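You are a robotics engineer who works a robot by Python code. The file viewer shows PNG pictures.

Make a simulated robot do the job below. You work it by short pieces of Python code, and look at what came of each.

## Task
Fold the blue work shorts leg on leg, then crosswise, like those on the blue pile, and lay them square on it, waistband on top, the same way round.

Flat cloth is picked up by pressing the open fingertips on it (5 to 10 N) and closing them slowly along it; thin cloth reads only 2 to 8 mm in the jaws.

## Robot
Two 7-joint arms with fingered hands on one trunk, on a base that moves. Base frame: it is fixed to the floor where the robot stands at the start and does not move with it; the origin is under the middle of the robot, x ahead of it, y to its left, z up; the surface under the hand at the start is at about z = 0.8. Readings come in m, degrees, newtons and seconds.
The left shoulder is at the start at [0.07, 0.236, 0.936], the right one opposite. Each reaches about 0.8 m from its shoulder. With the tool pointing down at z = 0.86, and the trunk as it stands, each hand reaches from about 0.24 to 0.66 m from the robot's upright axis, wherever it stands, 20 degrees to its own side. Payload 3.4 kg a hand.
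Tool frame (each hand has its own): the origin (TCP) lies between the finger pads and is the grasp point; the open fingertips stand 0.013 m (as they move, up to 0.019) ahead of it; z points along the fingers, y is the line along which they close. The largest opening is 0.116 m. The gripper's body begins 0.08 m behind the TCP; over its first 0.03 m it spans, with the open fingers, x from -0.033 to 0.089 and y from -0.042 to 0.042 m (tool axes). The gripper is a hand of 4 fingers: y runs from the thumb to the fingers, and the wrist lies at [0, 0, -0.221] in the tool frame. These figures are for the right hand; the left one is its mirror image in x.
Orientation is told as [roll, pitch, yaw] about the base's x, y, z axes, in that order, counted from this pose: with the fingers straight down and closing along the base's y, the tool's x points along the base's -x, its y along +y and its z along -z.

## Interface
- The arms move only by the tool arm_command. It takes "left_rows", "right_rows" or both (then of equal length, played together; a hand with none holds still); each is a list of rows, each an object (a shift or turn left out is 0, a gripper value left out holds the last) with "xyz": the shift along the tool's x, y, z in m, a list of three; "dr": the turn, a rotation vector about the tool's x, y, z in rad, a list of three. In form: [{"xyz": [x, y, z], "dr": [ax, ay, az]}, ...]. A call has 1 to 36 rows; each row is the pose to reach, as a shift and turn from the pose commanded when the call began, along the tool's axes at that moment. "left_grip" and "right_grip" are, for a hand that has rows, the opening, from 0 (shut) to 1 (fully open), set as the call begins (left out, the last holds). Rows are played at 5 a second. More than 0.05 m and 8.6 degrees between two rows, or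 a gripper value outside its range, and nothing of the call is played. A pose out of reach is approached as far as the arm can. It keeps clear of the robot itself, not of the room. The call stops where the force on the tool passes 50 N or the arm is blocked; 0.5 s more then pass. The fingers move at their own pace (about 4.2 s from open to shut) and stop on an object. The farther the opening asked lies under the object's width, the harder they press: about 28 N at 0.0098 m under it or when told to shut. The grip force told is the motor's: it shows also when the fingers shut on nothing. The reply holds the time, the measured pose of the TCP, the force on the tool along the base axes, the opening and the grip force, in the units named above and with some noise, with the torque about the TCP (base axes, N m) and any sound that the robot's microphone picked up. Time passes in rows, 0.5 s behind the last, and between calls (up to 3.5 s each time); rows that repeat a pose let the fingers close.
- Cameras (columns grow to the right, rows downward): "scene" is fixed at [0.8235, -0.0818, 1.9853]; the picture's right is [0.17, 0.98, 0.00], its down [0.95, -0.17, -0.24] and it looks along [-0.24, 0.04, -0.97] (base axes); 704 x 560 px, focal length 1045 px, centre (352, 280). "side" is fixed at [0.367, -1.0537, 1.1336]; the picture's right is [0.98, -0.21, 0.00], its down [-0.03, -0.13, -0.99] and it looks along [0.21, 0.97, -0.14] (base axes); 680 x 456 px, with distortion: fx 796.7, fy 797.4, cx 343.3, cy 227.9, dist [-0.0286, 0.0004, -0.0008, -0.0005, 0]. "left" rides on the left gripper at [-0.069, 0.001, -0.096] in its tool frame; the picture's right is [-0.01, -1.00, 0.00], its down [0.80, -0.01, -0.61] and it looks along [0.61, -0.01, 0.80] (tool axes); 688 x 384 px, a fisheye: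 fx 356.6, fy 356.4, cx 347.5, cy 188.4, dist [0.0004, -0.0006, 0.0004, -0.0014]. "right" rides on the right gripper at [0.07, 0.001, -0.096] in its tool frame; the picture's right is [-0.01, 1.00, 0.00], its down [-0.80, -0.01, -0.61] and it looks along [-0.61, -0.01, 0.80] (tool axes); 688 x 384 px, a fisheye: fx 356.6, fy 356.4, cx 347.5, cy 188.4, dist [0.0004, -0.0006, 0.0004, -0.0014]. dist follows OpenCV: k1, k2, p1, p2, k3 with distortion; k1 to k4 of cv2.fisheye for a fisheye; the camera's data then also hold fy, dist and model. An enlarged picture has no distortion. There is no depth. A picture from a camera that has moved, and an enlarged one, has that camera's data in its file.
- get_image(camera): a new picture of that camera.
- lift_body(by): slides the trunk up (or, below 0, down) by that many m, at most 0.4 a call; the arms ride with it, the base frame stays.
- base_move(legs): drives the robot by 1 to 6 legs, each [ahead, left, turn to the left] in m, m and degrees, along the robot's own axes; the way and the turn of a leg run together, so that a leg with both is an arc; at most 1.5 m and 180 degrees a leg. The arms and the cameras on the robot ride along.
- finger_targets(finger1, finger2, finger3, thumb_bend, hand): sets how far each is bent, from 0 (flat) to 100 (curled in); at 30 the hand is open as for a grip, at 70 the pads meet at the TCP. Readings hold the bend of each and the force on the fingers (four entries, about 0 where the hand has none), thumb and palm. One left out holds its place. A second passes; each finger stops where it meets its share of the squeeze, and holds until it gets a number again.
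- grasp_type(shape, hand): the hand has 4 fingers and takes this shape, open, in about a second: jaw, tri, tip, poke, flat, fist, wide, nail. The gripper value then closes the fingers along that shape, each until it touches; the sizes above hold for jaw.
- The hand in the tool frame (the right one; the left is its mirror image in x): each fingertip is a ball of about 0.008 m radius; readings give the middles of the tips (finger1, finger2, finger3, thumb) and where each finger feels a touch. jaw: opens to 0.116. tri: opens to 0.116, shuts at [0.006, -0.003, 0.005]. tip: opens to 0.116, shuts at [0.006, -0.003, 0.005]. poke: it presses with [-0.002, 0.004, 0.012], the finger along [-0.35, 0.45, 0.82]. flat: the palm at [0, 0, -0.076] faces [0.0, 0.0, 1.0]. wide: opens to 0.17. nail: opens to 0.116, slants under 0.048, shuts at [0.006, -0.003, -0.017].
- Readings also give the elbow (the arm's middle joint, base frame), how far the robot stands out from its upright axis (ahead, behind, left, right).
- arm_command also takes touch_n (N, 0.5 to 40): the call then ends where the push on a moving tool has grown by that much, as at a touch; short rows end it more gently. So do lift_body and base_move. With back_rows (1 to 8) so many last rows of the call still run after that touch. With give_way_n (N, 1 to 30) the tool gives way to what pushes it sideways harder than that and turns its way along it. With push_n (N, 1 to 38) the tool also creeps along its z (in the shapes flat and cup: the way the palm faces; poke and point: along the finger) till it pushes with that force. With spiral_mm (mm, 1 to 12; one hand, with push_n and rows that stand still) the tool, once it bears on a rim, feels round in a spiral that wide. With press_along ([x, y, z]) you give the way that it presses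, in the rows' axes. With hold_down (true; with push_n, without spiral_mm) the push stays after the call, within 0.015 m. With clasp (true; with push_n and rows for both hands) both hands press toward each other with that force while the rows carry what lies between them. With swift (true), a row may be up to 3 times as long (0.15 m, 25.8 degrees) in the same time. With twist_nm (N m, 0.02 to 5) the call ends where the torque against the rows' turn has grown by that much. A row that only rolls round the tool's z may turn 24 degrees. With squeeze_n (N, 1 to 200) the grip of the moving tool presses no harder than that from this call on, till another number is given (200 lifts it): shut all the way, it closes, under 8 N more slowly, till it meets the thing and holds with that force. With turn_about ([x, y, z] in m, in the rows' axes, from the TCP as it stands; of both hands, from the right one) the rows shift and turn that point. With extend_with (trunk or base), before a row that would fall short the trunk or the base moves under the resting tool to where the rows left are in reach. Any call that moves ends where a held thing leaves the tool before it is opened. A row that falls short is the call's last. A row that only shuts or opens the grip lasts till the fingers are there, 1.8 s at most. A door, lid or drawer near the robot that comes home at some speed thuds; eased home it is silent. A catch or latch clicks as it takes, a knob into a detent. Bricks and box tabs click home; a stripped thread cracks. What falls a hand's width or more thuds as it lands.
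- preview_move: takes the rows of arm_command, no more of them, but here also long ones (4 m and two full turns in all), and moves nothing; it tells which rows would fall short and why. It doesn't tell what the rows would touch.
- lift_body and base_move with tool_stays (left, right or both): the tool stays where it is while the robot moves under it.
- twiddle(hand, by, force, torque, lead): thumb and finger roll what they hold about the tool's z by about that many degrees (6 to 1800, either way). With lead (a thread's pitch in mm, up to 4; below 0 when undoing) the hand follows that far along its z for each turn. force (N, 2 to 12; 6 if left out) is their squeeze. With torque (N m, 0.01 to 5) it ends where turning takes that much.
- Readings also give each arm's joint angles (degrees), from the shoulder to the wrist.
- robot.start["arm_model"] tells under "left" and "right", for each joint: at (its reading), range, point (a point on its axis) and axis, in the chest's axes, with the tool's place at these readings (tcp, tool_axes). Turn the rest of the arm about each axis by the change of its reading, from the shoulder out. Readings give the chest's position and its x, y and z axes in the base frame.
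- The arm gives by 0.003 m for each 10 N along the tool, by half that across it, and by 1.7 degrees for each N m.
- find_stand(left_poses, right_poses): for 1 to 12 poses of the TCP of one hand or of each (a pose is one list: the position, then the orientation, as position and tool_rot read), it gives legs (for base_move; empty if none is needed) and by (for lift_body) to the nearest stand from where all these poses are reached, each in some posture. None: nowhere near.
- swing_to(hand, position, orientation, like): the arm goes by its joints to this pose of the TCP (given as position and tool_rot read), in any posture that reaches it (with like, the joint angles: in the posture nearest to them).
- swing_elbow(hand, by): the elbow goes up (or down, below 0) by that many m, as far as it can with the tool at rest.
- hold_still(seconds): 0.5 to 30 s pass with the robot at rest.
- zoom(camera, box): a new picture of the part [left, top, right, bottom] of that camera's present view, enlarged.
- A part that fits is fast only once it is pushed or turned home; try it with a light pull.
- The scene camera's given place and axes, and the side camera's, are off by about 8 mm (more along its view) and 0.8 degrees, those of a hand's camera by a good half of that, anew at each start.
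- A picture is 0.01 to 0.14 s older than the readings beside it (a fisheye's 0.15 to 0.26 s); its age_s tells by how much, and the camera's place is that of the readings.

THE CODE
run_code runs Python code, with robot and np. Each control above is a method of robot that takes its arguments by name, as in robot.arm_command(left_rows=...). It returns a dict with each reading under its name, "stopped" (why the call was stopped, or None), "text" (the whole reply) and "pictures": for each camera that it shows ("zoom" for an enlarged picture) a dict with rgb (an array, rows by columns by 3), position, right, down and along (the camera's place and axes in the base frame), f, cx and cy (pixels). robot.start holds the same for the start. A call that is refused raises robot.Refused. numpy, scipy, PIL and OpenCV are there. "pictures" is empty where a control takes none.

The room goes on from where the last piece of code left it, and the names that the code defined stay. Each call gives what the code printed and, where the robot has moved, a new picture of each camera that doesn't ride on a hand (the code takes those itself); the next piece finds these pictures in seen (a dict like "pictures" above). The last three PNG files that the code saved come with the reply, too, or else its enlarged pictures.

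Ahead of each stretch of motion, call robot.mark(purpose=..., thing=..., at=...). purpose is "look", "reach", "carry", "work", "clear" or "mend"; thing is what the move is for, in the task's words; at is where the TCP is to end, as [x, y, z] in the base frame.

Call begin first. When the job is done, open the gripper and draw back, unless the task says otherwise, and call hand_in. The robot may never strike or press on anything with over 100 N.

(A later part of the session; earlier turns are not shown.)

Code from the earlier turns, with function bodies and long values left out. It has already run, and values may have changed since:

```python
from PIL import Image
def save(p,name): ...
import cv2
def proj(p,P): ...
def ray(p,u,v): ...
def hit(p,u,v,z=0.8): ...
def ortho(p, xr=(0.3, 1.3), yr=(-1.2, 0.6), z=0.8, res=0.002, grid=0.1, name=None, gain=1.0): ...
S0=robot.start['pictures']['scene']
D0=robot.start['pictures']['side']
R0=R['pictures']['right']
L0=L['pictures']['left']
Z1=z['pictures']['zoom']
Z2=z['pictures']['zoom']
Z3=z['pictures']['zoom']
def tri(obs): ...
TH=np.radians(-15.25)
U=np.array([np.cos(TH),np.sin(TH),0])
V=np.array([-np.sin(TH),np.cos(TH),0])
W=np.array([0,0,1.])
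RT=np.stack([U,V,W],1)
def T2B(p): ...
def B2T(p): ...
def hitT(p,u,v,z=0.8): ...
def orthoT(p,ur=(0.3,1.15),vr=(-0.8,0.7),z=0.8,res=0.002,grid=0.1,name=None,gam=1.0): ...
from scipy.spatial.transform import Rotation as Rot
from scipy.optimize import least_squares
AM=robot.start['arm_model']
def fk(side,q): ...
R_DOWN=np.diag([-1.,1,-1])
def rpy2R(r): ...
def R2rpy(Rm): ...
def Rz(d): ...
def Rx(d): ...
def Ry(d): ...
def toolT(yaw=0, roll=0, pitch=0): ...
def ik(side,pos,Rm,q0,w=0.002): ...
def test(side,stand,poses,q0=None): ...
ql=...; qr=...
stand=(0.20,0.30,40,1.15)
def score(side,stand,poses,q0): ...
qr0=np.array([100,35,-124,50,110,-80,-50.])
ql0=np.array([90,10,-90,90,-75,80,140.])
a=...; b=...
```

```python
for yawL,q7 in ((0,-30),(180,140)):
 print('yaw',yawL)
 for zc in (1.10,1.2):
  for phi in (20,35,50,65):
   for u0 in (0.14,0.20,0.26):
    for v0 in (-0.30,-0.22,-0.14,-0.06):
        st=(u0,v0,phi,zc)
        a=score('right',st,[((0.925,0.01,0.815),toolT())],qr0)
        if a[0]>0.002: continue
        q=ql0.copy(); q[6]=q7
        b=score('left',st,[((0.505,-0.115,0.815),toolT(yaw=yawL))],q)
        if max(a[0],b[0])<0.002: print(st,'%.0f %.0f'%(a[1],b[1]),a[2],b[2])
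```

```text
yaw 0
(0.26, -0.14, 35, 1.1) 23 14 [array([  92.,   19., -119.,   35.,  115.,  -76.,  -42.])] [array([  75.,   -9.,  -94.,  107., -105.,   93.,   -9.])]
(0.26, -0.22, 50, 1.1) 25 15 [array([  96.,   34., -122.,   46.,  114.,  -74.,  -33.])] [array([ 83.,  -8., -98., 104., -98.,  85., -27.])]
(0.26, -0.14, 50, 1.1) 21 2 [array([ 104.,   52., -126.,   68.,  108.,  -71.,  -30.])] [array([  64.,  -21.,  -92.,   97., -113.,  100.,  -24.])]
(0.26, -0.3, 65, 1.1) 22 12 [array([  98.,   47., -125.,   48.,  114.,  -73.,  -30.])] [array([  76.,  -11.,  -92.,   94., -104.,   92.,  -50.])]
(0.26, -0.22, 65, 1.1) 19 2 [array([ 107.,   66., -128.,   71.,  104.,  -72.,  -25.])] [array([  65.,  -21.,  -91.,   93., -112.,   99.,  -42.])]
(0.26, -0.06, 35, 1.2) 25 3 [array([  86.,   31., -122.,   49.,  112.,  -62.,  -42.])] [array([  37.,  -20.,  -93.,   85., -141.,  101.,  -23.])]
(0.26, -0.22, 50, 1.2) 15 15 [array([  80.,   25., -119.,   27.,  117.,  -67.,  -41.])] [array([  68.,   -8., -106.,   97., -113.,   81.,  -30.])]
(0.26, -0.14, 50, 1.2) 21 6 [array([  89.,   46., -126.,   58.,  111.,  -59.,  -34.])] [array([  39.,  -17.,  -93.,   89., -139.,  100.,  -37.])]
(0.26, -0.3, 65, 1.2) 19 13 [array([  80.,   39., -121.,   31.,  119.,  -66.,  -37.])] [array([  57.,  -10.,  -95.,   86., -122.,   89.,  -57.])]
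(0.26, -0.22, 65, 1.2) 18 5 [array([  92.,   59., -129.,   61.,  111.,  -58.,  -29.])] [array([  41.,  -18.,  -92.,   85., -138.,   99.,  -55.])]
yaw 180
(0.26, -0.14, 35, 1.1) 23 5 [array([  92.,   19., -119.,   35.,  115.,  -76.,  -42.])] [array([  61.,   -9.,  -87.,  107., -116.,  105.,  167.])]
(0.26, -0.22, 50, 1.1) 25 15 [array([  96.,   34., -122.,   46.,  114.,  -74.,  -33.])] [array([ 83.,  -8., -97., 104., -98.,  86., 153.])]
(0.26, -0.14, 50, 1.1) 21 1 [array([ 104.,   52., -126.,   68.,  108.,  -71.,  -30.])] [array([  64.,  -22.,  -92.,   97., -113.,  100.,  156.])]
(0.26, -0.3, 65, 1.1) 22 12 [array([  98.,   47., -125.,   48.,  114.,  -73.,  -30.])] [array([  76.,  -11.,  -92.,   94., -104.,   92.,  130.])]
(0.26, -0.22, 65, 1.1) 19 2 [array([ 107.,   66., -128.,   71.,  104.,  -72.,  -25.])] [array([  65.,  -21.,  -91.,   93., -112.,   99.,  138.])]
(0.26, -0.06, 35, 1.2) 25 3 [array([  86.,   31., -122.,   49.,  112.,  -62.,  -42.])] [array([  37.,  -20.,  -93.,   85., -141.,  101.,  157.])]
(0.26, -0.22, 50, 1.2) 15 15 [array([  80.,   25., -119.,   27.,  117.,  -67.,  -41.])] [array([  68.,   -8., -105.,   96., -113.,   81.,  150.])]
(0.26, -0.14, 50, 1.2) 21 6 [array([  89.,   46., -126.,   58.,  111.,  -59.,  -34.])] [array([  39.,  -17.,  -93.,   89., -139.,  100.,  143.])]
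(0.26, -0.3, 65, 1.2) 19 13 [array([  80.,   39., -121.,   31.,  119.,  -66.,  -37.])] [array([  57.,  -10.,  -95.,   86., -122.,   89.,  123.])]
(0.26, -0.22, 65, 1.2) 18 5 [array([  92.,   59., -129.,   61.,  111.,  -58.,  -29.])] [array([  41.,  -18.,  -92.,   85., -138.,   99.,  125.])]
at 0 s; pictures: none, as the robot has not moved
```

```python
for zc in (1.12,):
  for roll,pitch in ((-30,0),(-40,0),(-35,-15)):
   print('roll',roll,'pitch',pitch)
   for phi in (40,50,60,70):
    for u0,v0 in ((0.14,0.35),(0.2,0.25),(0.2,0.30),(0.26,0.15),(0.26,0.25),(0.30,0.22)):
        st=(u0,v0,phi,zc)
        a=score('right',st,[((0.925,0.37,0.835),toolT(roll=roll,pitch=pitch))],qr0)
        if a[0]>0.002: continue
        b=score('left',st,[((0.515,0.49,0.835),toolT(yaw=180,roll=roll))],ql0)
        if max(a[0],b[0])<0.002: print(st,'%.0f %.0f'%(a[1],b[1]),a[2],b[2])
import inspect
print([m for m in dir(robot) if not m.startswith('_')])
```

```text
roll -30 pitch 0
(0.2, 0.3, 50, 1.12) 0 30 [array([  84.,   26., -127.,   12.,  103.,  -94.,  -54.])] [array([ 76.,   7., -91.,  82., -75.,  73., 111.])]
(0.26, 0.25, 50, 1.12) 15 38 [array([  95.,   30., -132.,   42.,  107.,  -93.,  -33.])] [array([ 76.,  22., -91.,  96., -75.,  74., 109.])]
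(0.3, 0.22, 50, 1.12) 15 31 [array([  97.,   29., -132.,   50.,  108.,  -93.,  -25.])] [array([ 77.,  32., -91., 103., -74.,  74., 106.])]
(0.2, 0.25, 60, 1.12) 15 16 [array([  90.,   40., -132.,   27.,  106.,  -93.,  -46.])] [array([ 76.,  -7., -90.,  62., -73.,  81.,  96.])]
(0.2, 0.3, 60, 1.12) 15 14 [array([  98.,   54., -132.,   48.,   99.,  -91.,  -40.])] [array([ 75.,  -9., -91.,  68., -75.,  78., 103.])]
(0.26, 0.25, 60, 1.12) 15 30 [array([ 102.,   53., -132.,   62.,   99.,  -93.,  -26.])] [array([ 76.,   7., -91.,  83., -74.,  78., 103.])]
(0.3, 0.22, 60, 1.12) 15 36 [array([ 103.,   50., -132.,   68.,  102.,  -93.,  -18.])] [array([ 76.,  17., -91.,  91., -73.,  79., 101.])]
(0.26, 0.15, 70, 1.12) 15 11 [array([  97.,   50., -132.,   46.,  105.,  -94.,  -29.])] [array([ 78., -12., -90.,  45., -71.,  91.,  76.])]
(0.26, 0.25, 70, 1.12) 15 15 [array([ 108.,   74., -132.,   74.,   90.,  -96.,  -23.])] [array([ 76.,  -8., -91.,  69., -73.,  82.,  95.])]
(0.3, 0.22, 70, 1.12) 15 25 [array([ 109.,   72., -132.,   80.,   93.,  -97.,  -15.])] [array([ 76.,   2., -91.,  78., -73.,  83.,  94.])]
roll -40 pitch 0
(0.3, 0.22, 50, 1.12) 12 37 [array([  89.,   17., -133.,   30.,  107., -103.,  -33.])] [array([ 71.,  33., -87.,  97., -67.,  77.,  98.])]
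(0.2, 0.3, 60, 1.12) 15 15 [array([  90.,   44., -132.,   33.,   98.,  -97.,  -44.])] [array([ 71.,  -8., -87.,  63., -69.,  80.,  96.])]
(0.26, 0.25, 60, 1.12) 15 31 [array([  95.,   44., -132.,   50.,  100.,  -99.,  -29.])] [array([ 71.,   8., -87.,  77., -68.,  81.,  95.])]
(0.3, 0.22, 60, 1.12) 15 33 [array([  97.,   41., -132.,   57.,  102., -100.,  -21.])] [array([ 71.,  17., -87.,  84., -68.,  82.,  93.])]
(0.26, 0.15, 70, 1.12) 9 2 [array([  85.,   36., -132.,   21.,  107., -103.,  -39.])] [array([ 76., -21., -90.,  22., -64.,  98.,  63.])]
(0.26, 0.25, 70, 1.12) 14 14 [array([ 102.,   65., -132.,   65.,   92., -101.,  -24.])] [array([ 72.,  -9., -89.,  62., -67.,  86.,  87.])]
(0.3, 0.22, 70, 1.12) 13 24 [array([ 103.,   63., -133.,   71.,   96., -102.,  -16.])] [array([ 72.,   1., -87.,  70., -68.,  87.,  87.])]
roll -35 pitch -15
(0.26, 0.25, 40, 1.12) 13 29 [array([  88.,    7., -132.,   25.,   97.,  -93.,  -29.])] [array([ 74.,  39., -90., 105., -72.,  70., 110.])]
(0.3, 0.22, 40, 1.12) 15 23 [array([  90.,    5., -132.,   33.,   99.,  -95.,  -20.])] [array([ 74.,  49., -91., 111., -70.,  70., 105.])]
(0.14, 0.35, 50, 1.12) 1 13 [array([  83.,   29., -132.,   13.,   96.,  -84.,  -48.])] [array([ 74., -10., -90.,  61., -71.,  74., 105.])]
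(0.2, 0.25, 50, 1.12) 0 33 [array([  83.,   17., -130.,   12.,   96.,  -91.,  -39.])] [array([ 74.,  10., -87.,  75., -71.,  78., 100.])]
(0.2, 0.3, 50, 1.12) 15 31 [array([  95.,   36., -132.,   46.,   91.,  -88.,  -26.])] [array([ 74.,   8., -89.,  80., -72.,  74., 107.])]
(0.26, 0.25, 50, 1.12) 15 40 [array([  97.,   32., -132.,   56.,   93.,  -92.,  -14.])] [array([ 74.,  23., -89.,  94., -71.,  75., 105.])]
(0.3, 0.22, 50, 1.12) 15 34 [array([  98.,   28., -132.,   60.,   96.,  -93.,   -8.])] [array([ 74.,  33., -89., 100., -71.,  75., 102.])]
(0.2, 0.25, 60, 1.12) 15 16 [array([  96.,   46., -132.,   50.,   90.,  -90.,  -23.])] [array([ 74.,  -7., -88.,  58., -70.,  83.,  92.])]
(0.2, 0.3, 60, 1.12) 15 15 [array([ 101.,   58., -132.,   64.,   83.,  -90.,  -20.])] [array([ 73.,  -8., -89.,  66., -72.,  79., 100.])]
(0.26, 0.15, 60, 1.12) 15 26 [array([  91.,   27., -132.,   36.,   98.,  -94.,  -20.])] [array([ 75.,   7., -86.,  61., -69.,  89.,  82.])]
(0.26, 0.25, 60, 1.12) 15 31 [array([ 102.,   53., -132.,   72.,   86.,  -94.,   -9.])] [array([ 74.,   8., -89.,  81., -71.,  79.,  99.])]
(0.3, 0.22, 60, 1.12) 15 35 [array([ 103.,   49., -132.,   76.,   90.,  -95.,   -2.])] [array([ 74.,  17., -89.,  88., -70.,  80.,  97.])]
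(0.26, 0.15, 70, 1.12) 15 8 [array([  99.,   50., -132.,   58.,   92.,  -94.,  -11.])] [array([ 77., -15., -90.,  36., -67.,  94.,  71.])]
(0.26, 0.25, 70, 1.12) 15 15 [array([ 107.,   74., -132.,   83.,   78.,  -98.,   -7.])] [array([ 74.,  -8., -90.,  66., -71.,  84.,  91.])]
(0.3, 0.22, 70, 1.12) 15 24 [array([ 107.,   70., -132.,   87.,   82.,  -99.,    1.])] [array([ 74.,   1., -89.,  74., -70.,  85.,  90.])]
['Refused', 'start']
at 0 s; pictures: none, as the robot has not moved
```

```python
zs=robot.zoom(camera='scene',box=[150,0,500,220])['pictures']['zoom']
for uv in [(215,95),(448,58),(207,112),(458,75),(197,0),(447,0),(503,262),(603,230),(88,90),(590,332)]:
    print(uv,hit(zs,*uv,z=0.29).round(3))
zl=robot.zoom(camera='left',box=[280,20,560,384])['pictures']['zoom']
def hitx(p,u,v,x):
    d=ray(p,u,v); o=np.asarray(p['position']); return (o+d*(x-o[0])/d[0]).round(3)
for uv in [(225,274),(327,275),(231,415),(371,404)]:
    print('col',uv,hit(zl,*uv,z=0.29).round(3),hitx(zl,*uv,-0.03))
for uv in [(222,422),(200,470),(340,405),(265,450),(280,600)]:
    print('chest',uv,hitx(zl,*uv,0.13),hitx(zl,*uv,0.16))
for uv in [(222,115),(168,190),(172,300),(400,180),(375,300),(300,138)]:
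    print('base',uv,hit(zl,*uv,z=0.29).round(3),hit(zl,*uv,z=0.1).round(3))
def hity(p,u,v,y):
    d=ray(p,u,v); o=np.asarray(p['position']); return (o+d*(y-o[1])/d[1]).round(3)
for uv in [(3,300),(4,370),(0,382)]: print('side',uv,hity(D0,*uv,-0.1),hity(D0,*uv,0.1))
```

```text
(215, 95) [-0.043 -0.099  0.29 ]
(448, 58) [-0.042  0.109  0.29 ]
(207, 112) [-0.028 -0.108  0.29 ]
(458, 75) [-0.024  0.115  0.29 ]
(197, 0) [-0.137 -0.101  0.29 ]
(447, 0) [-0.098  0.119  0.29 ]
(503, 262) [0.156 0.121 0.29 ]
(603, 230) [0.142 0.212 0.29 ]
(88, 90) [-0.067 -0.209  0.29 ]
(590, 332) [0.232 0.183 0.29 ]
col (225, 274) [-0.041  0.102  0.29 ] [-0.03   0.103  0.306]
col (327, 275) [-0.041 -0.098  0.29 ] [-0.03  -0.093  0.307]
col (231, 415) [-0.45  0.07  0.29] [-0.03   0.111  0.661]
col (371, 404) [-0.408 -0.262  0.29 ] [-0.03 -0.09  0.64]
chest (222, 422) [0.13  0.135 0.812] [0.16  0.137 0.838]
chest (200, 470) [0.13  0.157 0.868] [0.16  0.158 0.889]
chest (340, 405) [0.13  0.014 0.789] [0.16  0.026 0.816]
chest (265, 450) [0.13  0.097 0.845] [0.16  0.102 0.869]
chest (280, 600) [0.13  0.1   0.979] [0.16  0.104 0.992]
base (222, 115) [0.265 0.12  0.29 ] [0.206 0.11  0.1  ]
base (168, 190) [0.135 0.209 0.29 ] [0.048 0.219 0.1  ]
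base (172, 300) [-0.104  0.207  0.29 ] [-0.244  0.216  0.1  ]
base (400, 180) [ 0.157 -0.194  0.29 ] [ 0.075 -0.272  0.1  ]
base (375, 300) [-0.101 -0.206  0.29 ] [-0.24  -0.287  0.1  ]
base (300, 138) [ 0.229 -0.011  0.29 ] [ 0.162 -0.049  0.1  ]
side (3, 300) [ 0.169 -0.1    0.926] [0.128 0.1   0.883]
side (4, 370) [ 0.165 -0.1    0.843] [0.123 0.1   0.782]
side (0, 382) [ 0.16  -0.1    0.829] [0.117 0.1   0.765]
at 0 s; pictures: 013_zoom.png, 014_zoom.png
```

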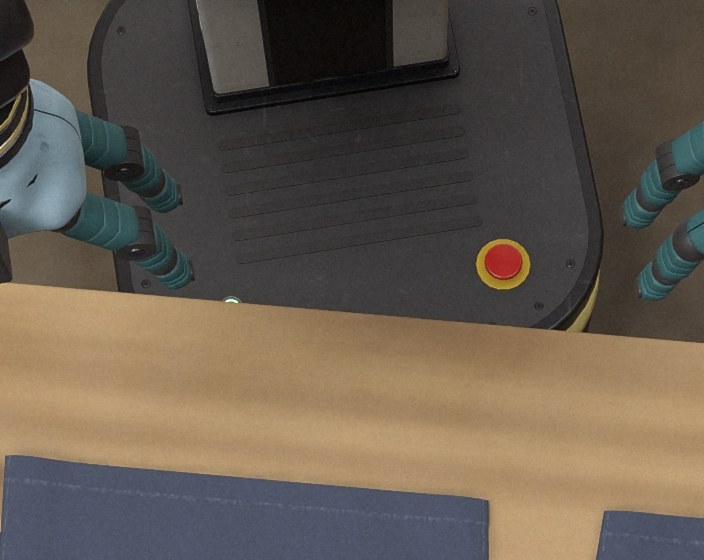

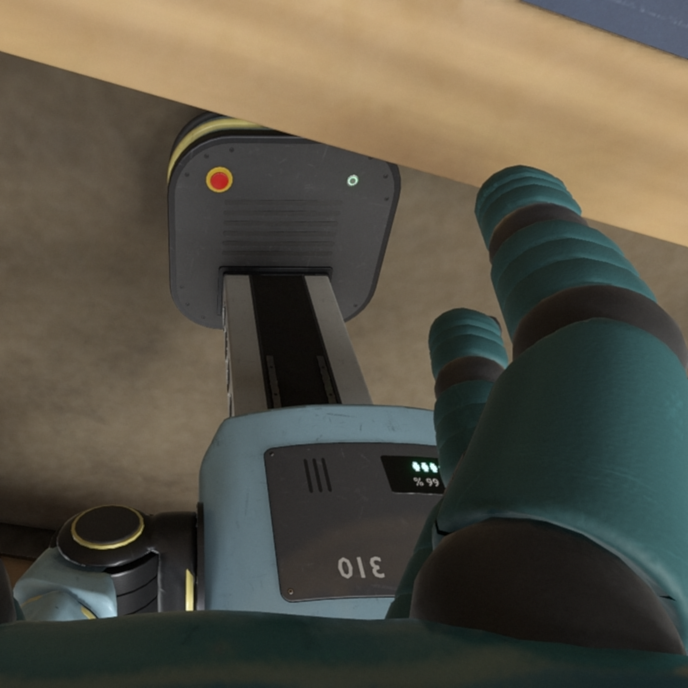

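```python
def zoomsave(cam,box,name,gam=0.8):
    Z=robot.zoom(camera=cam,box=box)['pictures']['zoom']
    im=np.clip((Z['rgb']/255.)**gam*255,0,255).astype(np.uint8); Image.fromarray(im).save(name); return Z
A=zoomsave('side',[230,370,350,450],'z1.png')
B=zoomsave('side',[560,340,680,420],'z2.png')
C=zoomsave('side',[270,280,450,370],'z3.png')
```

```text
at 0 s; pictures: z1.png, z2.png, z3.png
```

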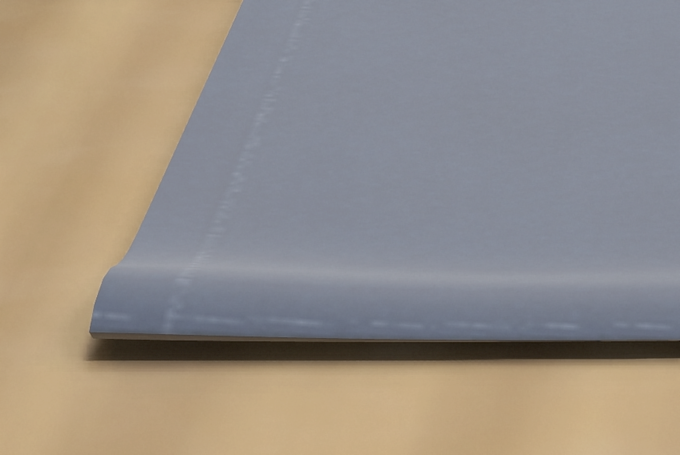

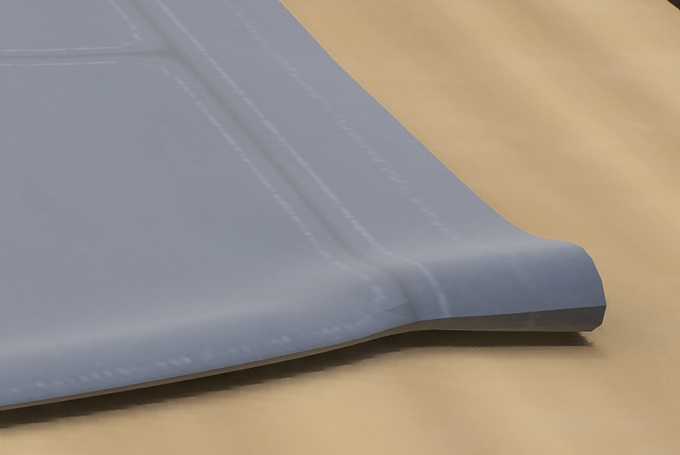

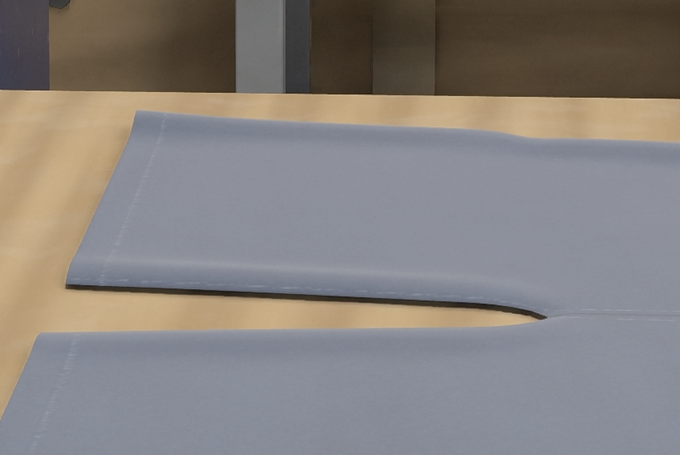

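```python
from scipy.interpolate import PchipInterpolator, CubicSpline
ST=dict(robot.start)
def upd(r,show=True):
    for k,v in r.items():
        if k not in('pictures','text'): ST[k]=v
    if show: status(r)
    return r
def pose(side):
    return np.array(ST[side+'_position'],float), rpy2R(ST[side+'_tool_rot'])
def poseT(side):
    p,Rm=pose(side); return B2T(p), RT.T@Rm
def standT():
    x,y,h=ST['robot x, y, heading']; p=B2T([x,y,0]); return np.array([p[0],p[1],h-np.degrees(TH)])
def status(r=None):
    if r is not None: print('t',r.get('t'),'stopped:',r.get('stopped'))
    for s in('left','right'):
        p,Rm=poseT(s)
        print(s,'T',p.round(4),'rpy',R2rpy(Rm).round(1),'F',ST[s+'_ft_force'],'open',ST[s+'_opening'],'grip',ST[s+'_grasp_force'],'ff',ST[s+'_finger forces'],'q',np.round(ST[s+'_joint angles']).astype(int))
    print('stand',standT().round(4),'chest z',ST['chest position'][2])
def rows(side,posesT,ref=None):
    p0,R0_=poseT(side) if ref is None else ref
    return [{'xyz':[float(a) for a in R0_.T@(np.asarray(p)-p0)],'dr':[float(a) for a in Rot.from_matrix(R0_.T@Rm).as_rotvec()]} for p,Rm in posesT]
def ease(n,k=0.6):
    t=np.arange(1,n+1)/n
    return (1-k)*t+k*(3*t**2-2*t**3)
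def line(side,p1,R1,n,ref=None,k=0.6):
    p0,R0_=poseT(side) if ref is None else ref
    rv=Rot.from_matrix(R1@R0_.T).as_rotvec()
    return [(p0+(np.asarray(p1)-p0)*s,Rot.from_rotvec(rv*s).as_matrix()@R0_) for s in ease(n,k)]
def maxstep(side,ps):
    q=[poseT(side)]+list(ps)
    return round(max(np.linalg.norm(a[0]-b[0]) for a,b in zip(q,q[1:])),4), round(max(np.degrees(Rot.from_matrix(a[1].T@b[1]).magnitude()) for a,b in zip(q,q[1:])),2)
def rebase(p,Rm,sfrom,sto):
    # pose held relative to the body at stand sfrom -> where it is at stand sto
    d=Rz(sto[2]-sfrom[2])
    return d@(np.asarray(p)-[sfrom[0],sfrom[1],0])+[sto[0],sto[1],0], d@Rm
def leg_to(s1,s0=None):
    s0=standT() if s0 is None else s0
    d=Rz(-s0[2])@np.array([s1[0]-s0[0],s1[1]-s0[1],0]); return d[0],d[1],s1[2]-s0[2]
robot.mark(purpose='reach',thing='blue work shorts, right side seam',at=[float(a) for a in T2B([0.515,-0.115,0.82])])
r=upd(robot.lift_body(by=0.185,tool_stays='both')); print(r['text'])
S1=np.array([0.265,-0.25,55.])
pl,Rl=rebase([0.515,-0.112,0.94],toolT(yaw=180),S1,standT())
pr,Rr=rebase([0.925,0.008,0.96],toolT(),S1,standT())
PL=line('left',pl,Rl,20,k=0.4); PR=line('right',pr,Rr,20)
print(maxstep('left',PL),maxstep('right',PR))
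print(robot.preview_move(left_rows=rows('left',PL),right_rows=rows('right',PR))['text'])
```

```text
t 3.4 stopped: None
left T [0.4003 0.2776 1.06  ] rpy [ 0.   0.2 15.4] F [0.0, 0.2, 0.0] open 0.1159 grip 0.0 ff [0.1, 0.0, 0.0, 0.0, 0.0, 0.0] q [ 151   26 -141   97  -39   77  -50]
right T [ 0.4695 -0.0672  1.1095] rpy [ 0.   0.1 15.4] F [0.1, -0.3, -0.4] open 0.1159 grip 0.0 ff [0.0, 0.0, 0.0, 0.1, 0.1, 0.0] q [ 161   28 -145   98  146  -82  -55]
stand [-7.000e-04 -9.000e-04  1.525e+01] chest z 1.1215
t: 3.4
left_position: [0.4592, 0.1625, 1.06]
left_tool_rot: [0.0, 0.2, 0.1]
left_ft_force: [0.0, 0.2, 0.0]
left_moment: [-0.04, 0.0, 0.0]
left_opening: 0.1159
left_grasp_force: 0.0
left_shape: jaw
left_bend: [30.0, 30.0, 30.0, 30.0]
left_finger forces: [0.1, 0.0, 0.0, 0.0, 0.0, 0.0]
left_fingertips: [[-0.0184, 0.0658, 0.0053], [0.0194, 0.0657, 0.0048], [0.0197, -0.0663, 0.0044], [-0.0194, -0.0658, 0.0052]]
left_joint angles: [150.6, 26.1, -140.7, 97.1, -38.6, 76.6, -50.4]
left_elbow: [0.214, 0.34, 1.332]
right_position: [0.4353, -0.1883, 1.1095]
right_tool_rot: [0.0, 0.1, 0.1]
right_ft_force: [0.1, -0.3, -0.4]
right_moment: [0.04, 0.03, 0.02]
right_opening: 0.1159
right_grasp_force: 0.0
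right_shape: jaw
right_bend: [30.0, 30.0, 30.0, 30.0]
right_finger forces: [0.0, 0.0, 0.0, 0.1, 0.1, 0.0]
right_fingertips: [[0.0193, 0.066, 0.0044], [-0.0183, 0.0665, 0.005], [-0.0192, -0.066, 0.0053], [0.0192, -0.066, 0.005]]
right_joint angles: [160.8, 27.8, -145.1, 98.2, 146.3, -82.2, -55.1]
right_elbow: [0.174, -0.349, 1.35]
trunk travel left (down, up): [-0.628, 0.312]
robot x, y, heading: [-0.0009, -0.0007, -0.0]
stands out: [0.56, 0.26, 0.42, 0.42]
chest position: [0.0027, -0.0001, 1.1215]
chest axes: [[1.0, 0.0, -0.0024], [0.0, 1.0, 0.0001], [0.0024, -0.0001, 1.0]]
(np.float64(0.0224), np.float64(7.48)) (np.float64(0.0192), np.float64(3.57))
every row is in reach
left fingertips at the last pose, as now bent (base frame): [[0.189, -0.148, 0.936], [0.211, -0.18, 0.936], [0.319, -0.104, 0.936], [0.297, -0.073, 0.936]]
right fingertips at the last pose, as now bent (base frame): [[0.631, -0.34, 0.956], [0.653, -0.371, 0.956], [0.545, -0.447, 0.956], [0.523, -0.415, 0.956]]
at 3 s; pictures: scene, side
```

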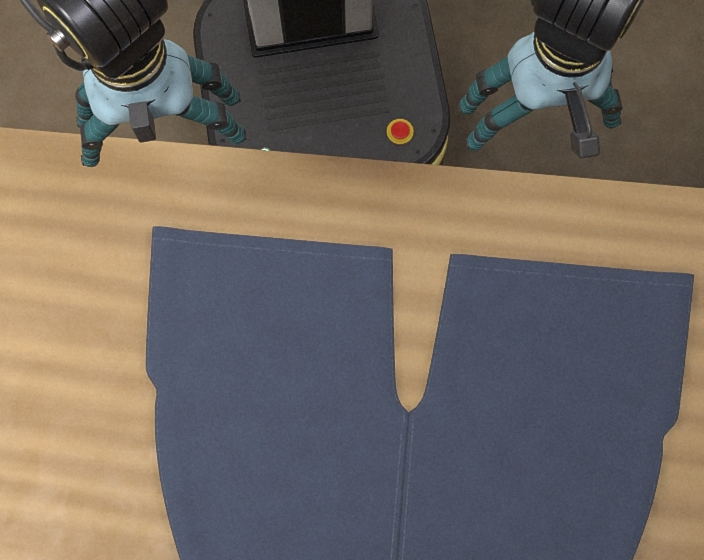

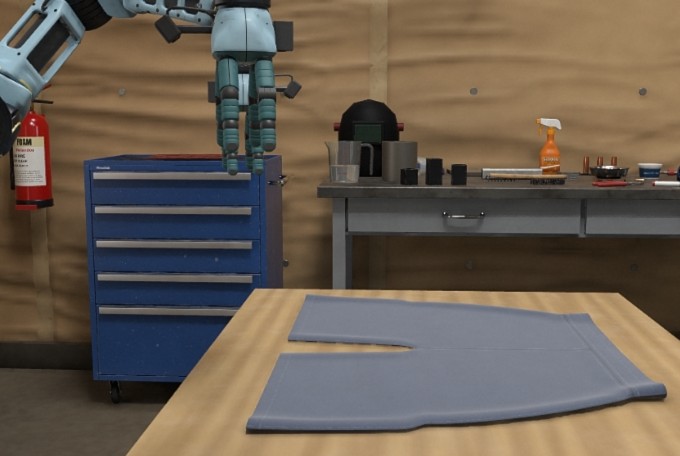

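```python
r=upd(robot.arm_command(left_rows=rows('left',PL),right_rows=rows('right',PR),left_grip=0.42,right_grip=0.42))
print(ST['left_fingertips'],ST['right_fingertips'])
def cam(c,name=None,gam=0.8):
    p=robot.get_image(camera=c)['pictures'][c]
    if name:
        im=np.clip((p['rgb']/255.)**gam*255,0,255).astype(np.uint8)
        if c in('left','right'): im=cv2.resize(im,None,fx=1.5,fy=1.5,interpolation=cv2.INTER_CUBIC)
        Image.fromarray(im).save(name)
    return p
L1=cam('left','l.png',0.6); R1=cam('right','r.png')
```

```text
t 9.6 stopped: None
left T [ 0.2788 -0.0553  0.9411] rpy [-1.0e-01  0.0e+00  1.4e+02] F [-0.4, 0.3, 0.1] open 0.049 grip 0.0 ff [0.0, 0.0, 0.1, 0.0, 0.0, 0.1] q [ 128  -11 -104  103  -55   65  136]
right T [ 0.6707 -0.2242  0.9609] rpy [ -0.    0.1 -39.7] F [0.0, -0.4, -0.7] open 0.0477 grip 0.1 ff [0.0, 0.1, 0.1, 0.1, 0.0, 0.0] q [ 112   42 -121   53  112  -87  -28]
stand [-7.000e-04 -9.000e-04  1.525e+01] chest z 1.1213
[[-0.0187, 0.0322, 0.0051], [0.0192, 0.0318, 0.0047], [0.019, -0.0317, 0.005], [-0.0191, -0.0326, 0.0045]] [[0.0191, 0.0317, 0.0045], [-0.0186, 0.0312, 0.0046], [-0.0189, -0.0322, 0.0055], [0.0196, -0.0323, 0.0054]]
at 10 s; pictures: scene, side, l.png, r.png
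```

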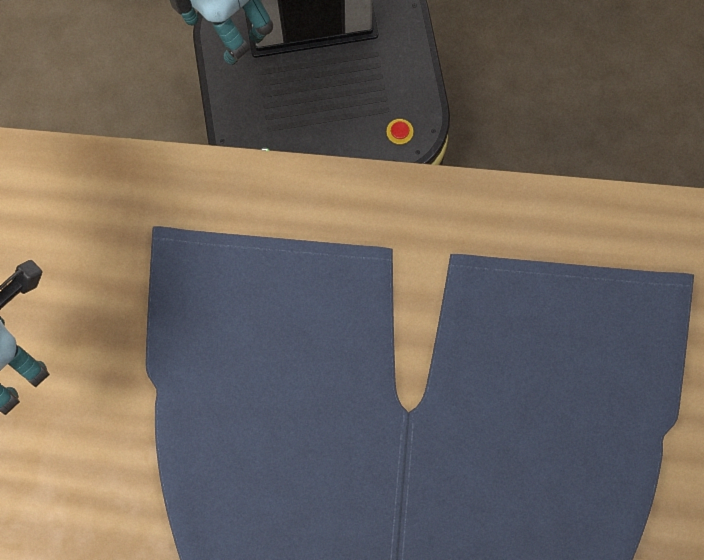

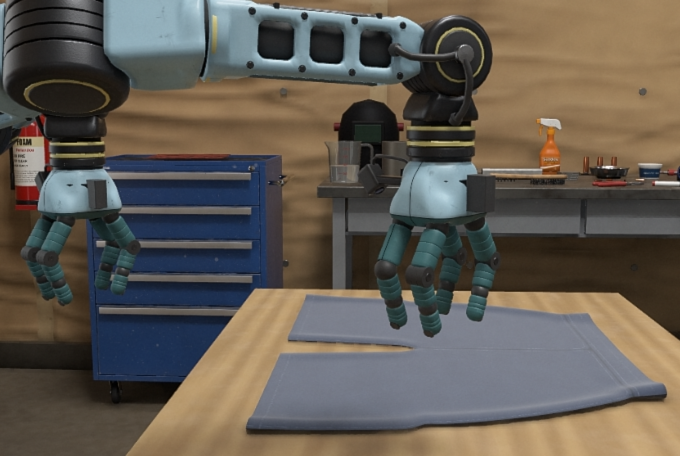

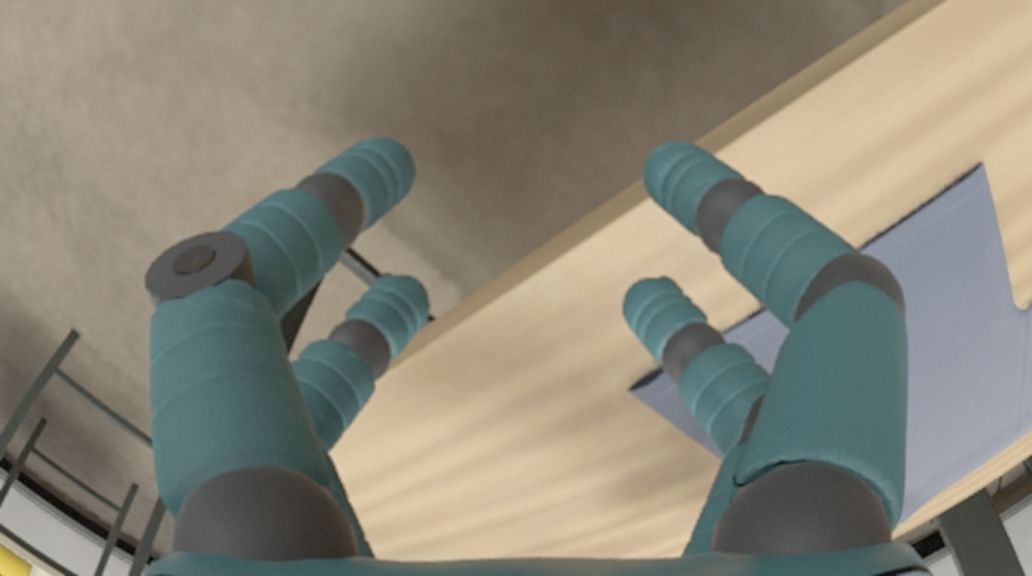

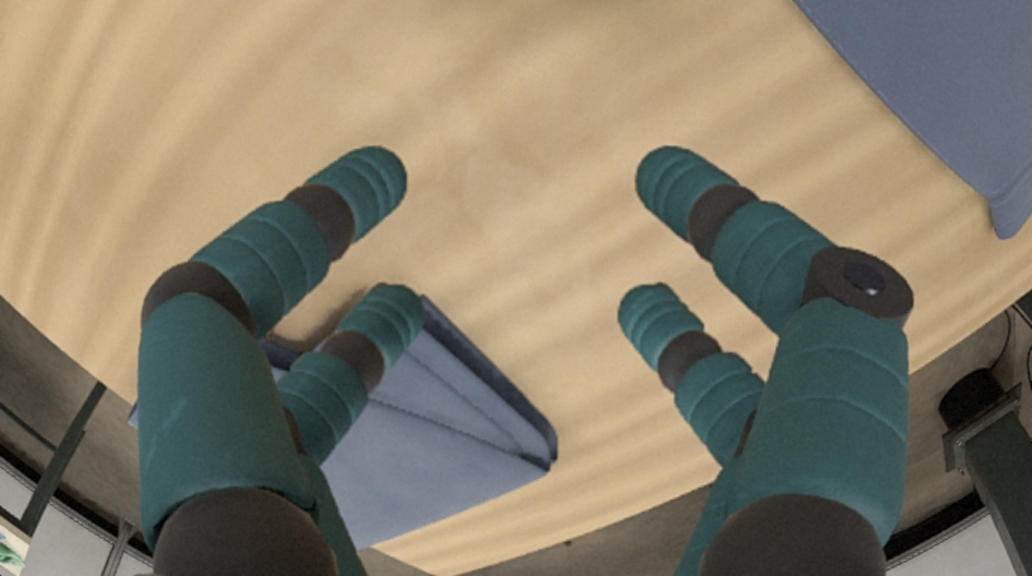

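```python
F=zoomsave('left',[160,120,320,280],'z1.png',0.55)
P2=zoomsave('right',[200,170,400,384],'z2.png',0.7)
orthoT(L1,ur=(0.0,1.1),vr=(-1.0,0.7),z=0.0,res=0.002,name='o1.png',gam=0.6)
```

```text
at 10 s; pictures: z1.png, z2.png, o1.png
```

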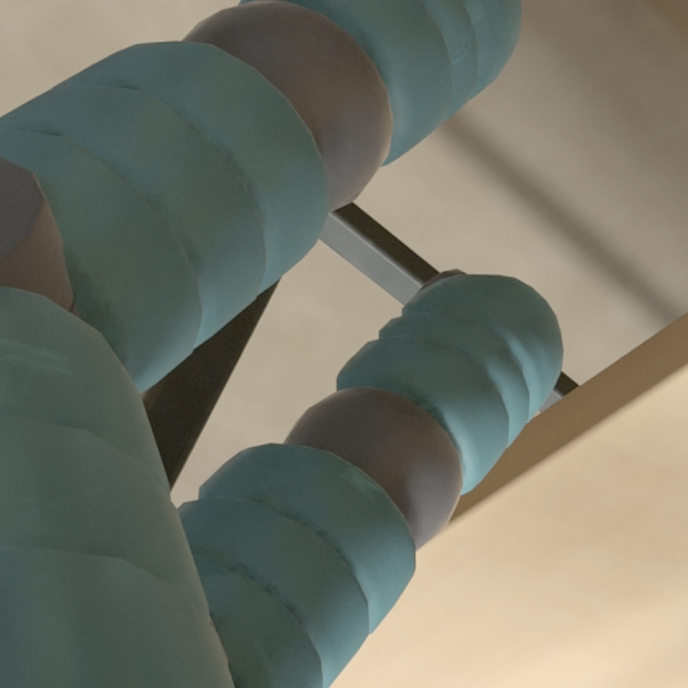

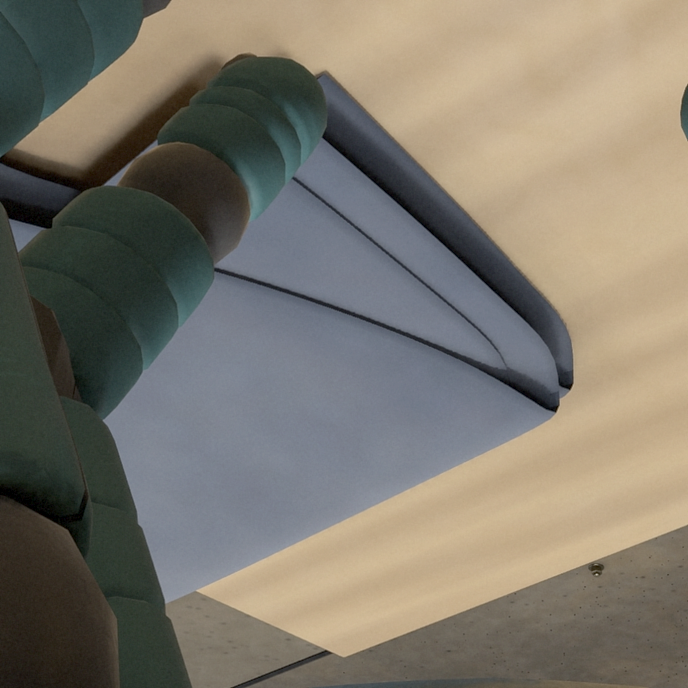

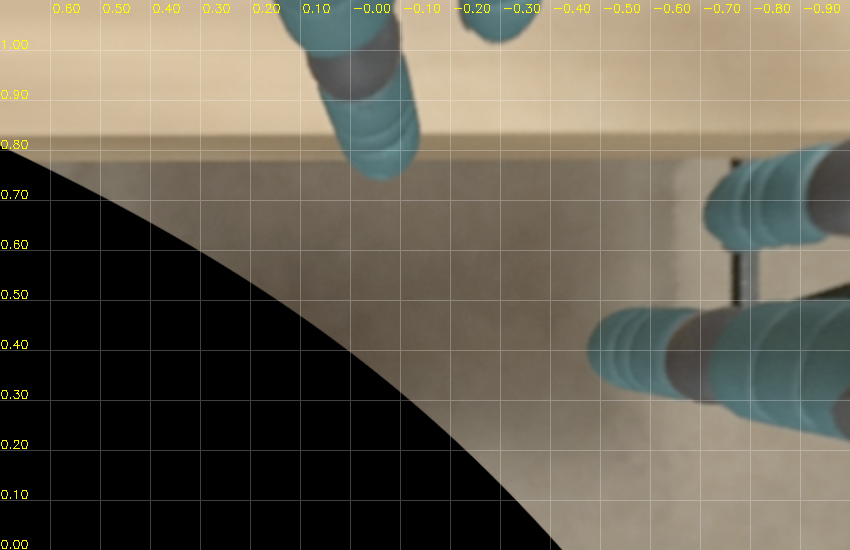

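```python
o=B2T(F['position']); print(o)
for uv in [(277,283),(170,487),(145,395),(160,450)]:
    d=B2T(ray(F,*uv)); print(uv,[ (o+d*(v-o[1])/d[1]).round(3) for v in (-0.60,-0.63,-0.66)])
for uv in [(352,203),(335,213),(322,240)]:
    d=B2T(ray(F,*uv)); print('rail',uv,[ (o+d*(v-o[1])/d[1]).round(3) for v in (-0.60,-0.63,-0.66)])
print('table corner',hitT(P2,345,656),hitT(P2,198,592))
for z in (0.82,0.83,0.84):
    print(z,'top far-left',hitT(P2,555,410,z),'far edge',hitT(P2,167,603,z),'low far-left',hitT(P2,572,388,z),'low hem',hitT(P2,325,72,z))
ims=[orthoT(P2,ur=(0.55,1.0),vr=(-0.72,-0.28),z=z,res=0.001,grid=0.05,gam=0.7) for z in (0.835,)]+[orthoT(Z1,ur=(0.55,1.0),vr=(-0.72,-0.28),z=z,res=0.001,grid=0.05,gam=0.7) for z in (0.835,)]
Image.fromarray(np.hstack(ims)).save('o1.png')
```

```text
[ 0.22596434 -0.0099134   1.0374    ]
(277, 283) [array([ 0.414, -0.6  ,  0.344]), array([ 0.424, -0.63 ,  0.308]), array([ 0.433, -0.66 ,  0.273])]
(170, 487) [array([ 0.413, -0.6  ,  0.529]), array([ 0.422, -0.63 ,  0.503]), array([ 0.432, -0.66 ,  0.477])]
(145, 395) [array([ 0.377, -0.6  ,  0.485]), array([ 0.385, -0.63 ,  0.457]), array([ 0.393, -0.66 ,  0.429])]
(160, 450) [array([ 0.399, -0.6  ,  0.511]), array([ 0.407, -0.63 ,  0.485]), array([ 0.416, -0.66 ,  0.458])]
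rail (352, 203) [array([ 0.436, -0.6  ,  0.223]), array([ 0.447, -0.63 ,  0.182]), array([ 0.458, -0.66 ,  0.141])]
rail (335, 213) [array([ 0.428, -0.6  ,  0.246]), array([ 0.438, -0.63 ,  0.205]), array([ 0.449, -0.66 ,  0.165])]
rail (322, 240) [array([ 0.428, -0.6  ,  0.279]), array([ 0.439, -0.63 ,  0.241]), array([ 0.449, -0.66 ,  0.202])]
table corner [ 1.0673 -0.6925  0.8   ] [ 0.9505 -0.6932  0.8   ]
0.82 top far-left [ 0.9148 -0.4029  0.82  ] far edge [ 0.9219 -0.6761  0.82  ] low far-left [ 0.9068 -0.3875  0.82  ] low hem [ 0.7243 -0.3429  0.82  ]
0.83 top far-left [ 0.9021 -0.3934  0.83  ] far edge [ 0.909  -0.6551  0.83  ] low far-left [ 0.8945 -0.3787  0.83  ] low hem [ 0.7198 -0.336   0.83  ]
0.84 top far-left [ 0.8895 -0.384   0.84  ] far edge [ 0.8961 -0.634   0.84  ] low far-left [ 0.8822 -0.3699  0.84  ] low hem [ 0.7152 -0.3291  0.84  ]
at 10 s; pictures: o1.png
```

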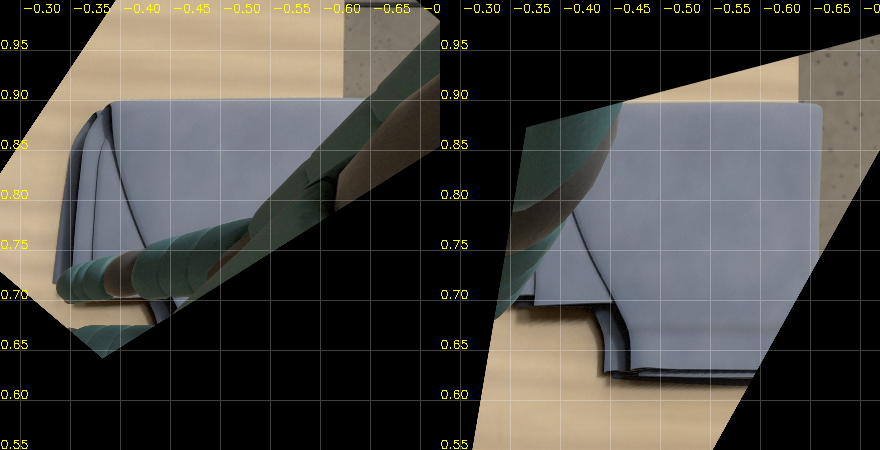

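```python
def arc_leg(s1,s0=None):
    dx,dy,dth=leg_to(s1,s0); h=np.radians(dth)/2
    k=1 if abs(h)<1e-6 else h/np.sin(h)
    d=Rz(-dth/2)@np.array([dx,dy,0])*k
    return [float(d[0]),float(d[1]),float(dth)]
lg=arc_leg(S1); print(lg)
r=upd(robot.base_move(legs=[lg])); print(r['text'][:300])
L2=cam('left','l.png'); R2=cam('right','r.png')
```

```text
[0.07549188344844486, -0.3638464135197098, 39.75]
t 12.5 stopped: None
left T [ 0.5172 -0.1208  0.9405] rpy [-1.00e-01 -1.00e-01  1.79e+02] F [-0.9, -1.0, 0.1] open 0.049 grip 0.1 ff [0.0, 0.0, 0.0, 0.0, 0.1, 0.0] q [ 128  -11 -104  103  -55   65  136]
right T [ 0.9285 -0.0045  0.9608] rpy [ 0.   0.2 -0.6] F [0.0, -0.3, -0.1] open 0.0477 grip 0.0 ff [0.0, 0.1, 0.0, 0.0, 0.0, 0.1] q [ 112   42 -121   53  112  -87  -28]
stand [ 0.2684 -0.2547 54.15  ] chest z 1.1213
t: 12.5
left_position: [0.4672, -0.2526, 0.9405]
left_tool_rot: [-0.1, -0.1, 163.8]
left_ft_force: [-0.9, -1.0, 0.1]
left_moment: [0.17, -0.15, 0.0]
left_opening: 0.049
left_grasp_force: 0.1
left_shape: jaw
left_bend: [53.0, 53.0, 53.0, 53.0]
left_finger forces: [0.0, 0.0, 0.0, 0.0, 0.1, 0.0]
left_f
at 13 s; pictures: scene, side, l.png, r.png
```

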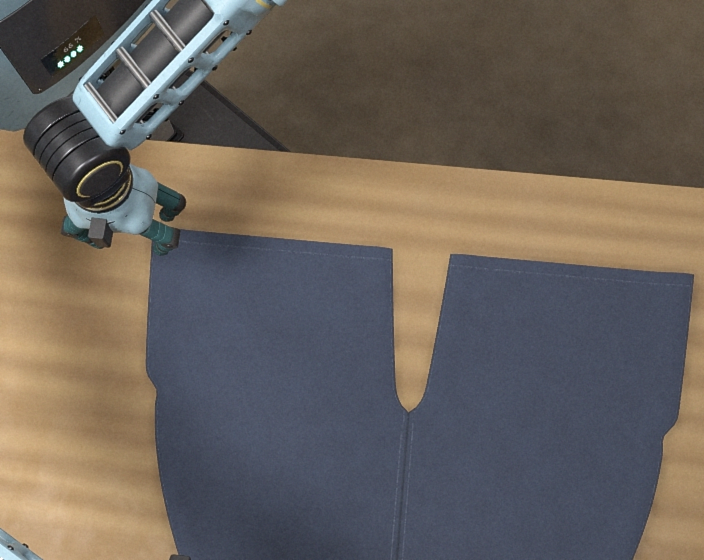

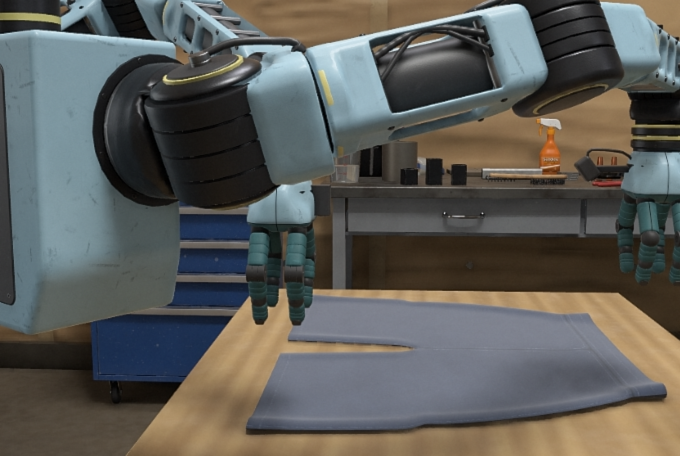

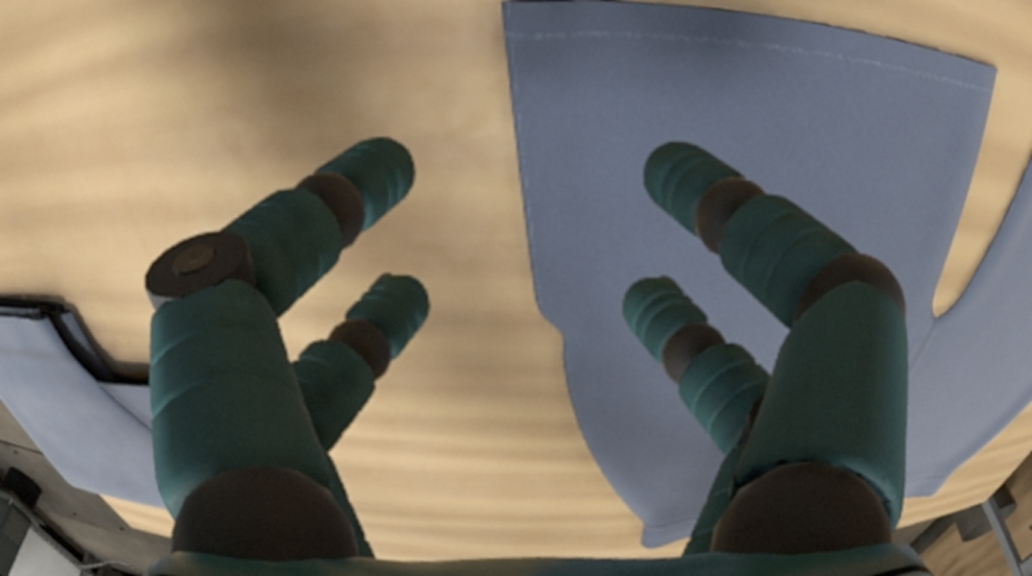

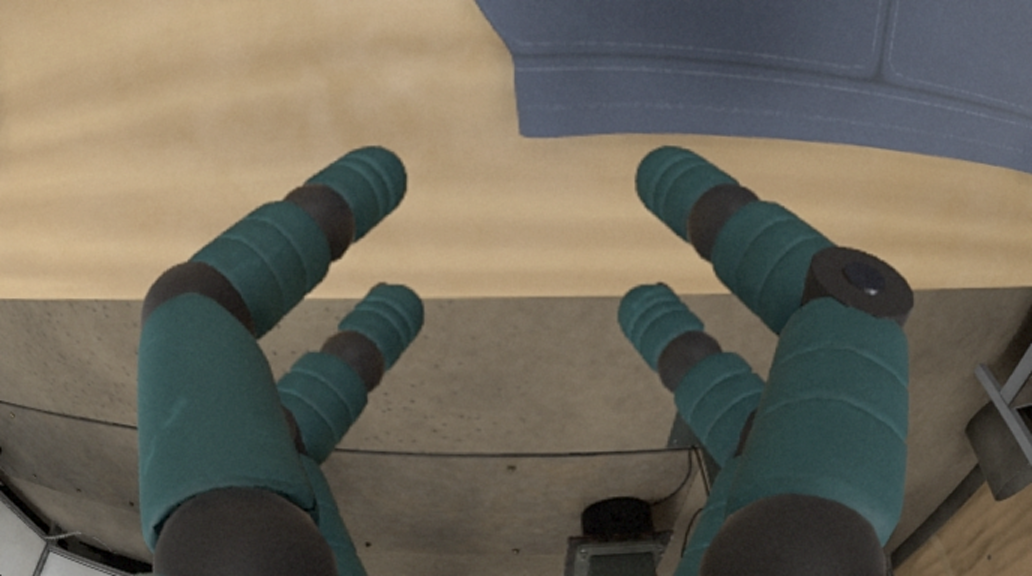

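```python
for uv in [(503,3),(510,60),(517,130),(995,68),(935,315)]:
    print('L',uv,hitT(L2,uv[0]/1.5,uv[1]/1.5,0.806))
for uv in [(521,135),(514,60),(880,80),(880,145),(650,133),(500,298)]:
    print('R',uv,hitT(R2,uv[0]/1.5,uv[1]/1.5,0.81),hitT(R2,uv[0]/1.5,uv[1]/1.5,0.80))
a=orthoT(L2,ur=(0.45,0.7),vr=(-0.2,0.25),z=0.806,res=0.0005,grid=0.02)
b=orthoT(R2,ur=(0.85,1.0),vr=(-0.2,0.25),z=0.81,res=0.0005,grid=0.02)
Image.fromarray(np.vstack([b,a])).save('o1.png')
```

```text
L (503, 3) [ 0.4782 -0.127   0.806 ]
L (510, 60) [ 0.5038 -0.1245  0.806 ]
L (517, 130) [ 0.537  -0.1219  0.806 ]
L (995, 68) [0.4756 0.1467 0.806 ]
L (935, 315) [0.6571 0.1808 0.806 ]
R (521, 135) [ 0.955  -0.0055  0.81  ] [ 0.9589 -0.0056  0.8   ]
R (514, 60) [ 0.917  -0.0079  0.81  ] [ 0.9194 -0.0081  0.8   ]
R (880, 80) [0.9137 0.1871 0.81  ] [0.9159 0.1948 0.8   ]
R (880, 145) [0.9517 0.1984 0.81  ] [0.9555 0.2066 0.8   ]
R (650, 133) [0.9538 0.0584 0.81  ] [0.9577 0.0609 0.8   ]
R (500, 298) [ 1.0566 -0.0201  0.81  ] [ 1.0646 -0.0208  0.8   ]
at 13 s; pictures: o1.png
```

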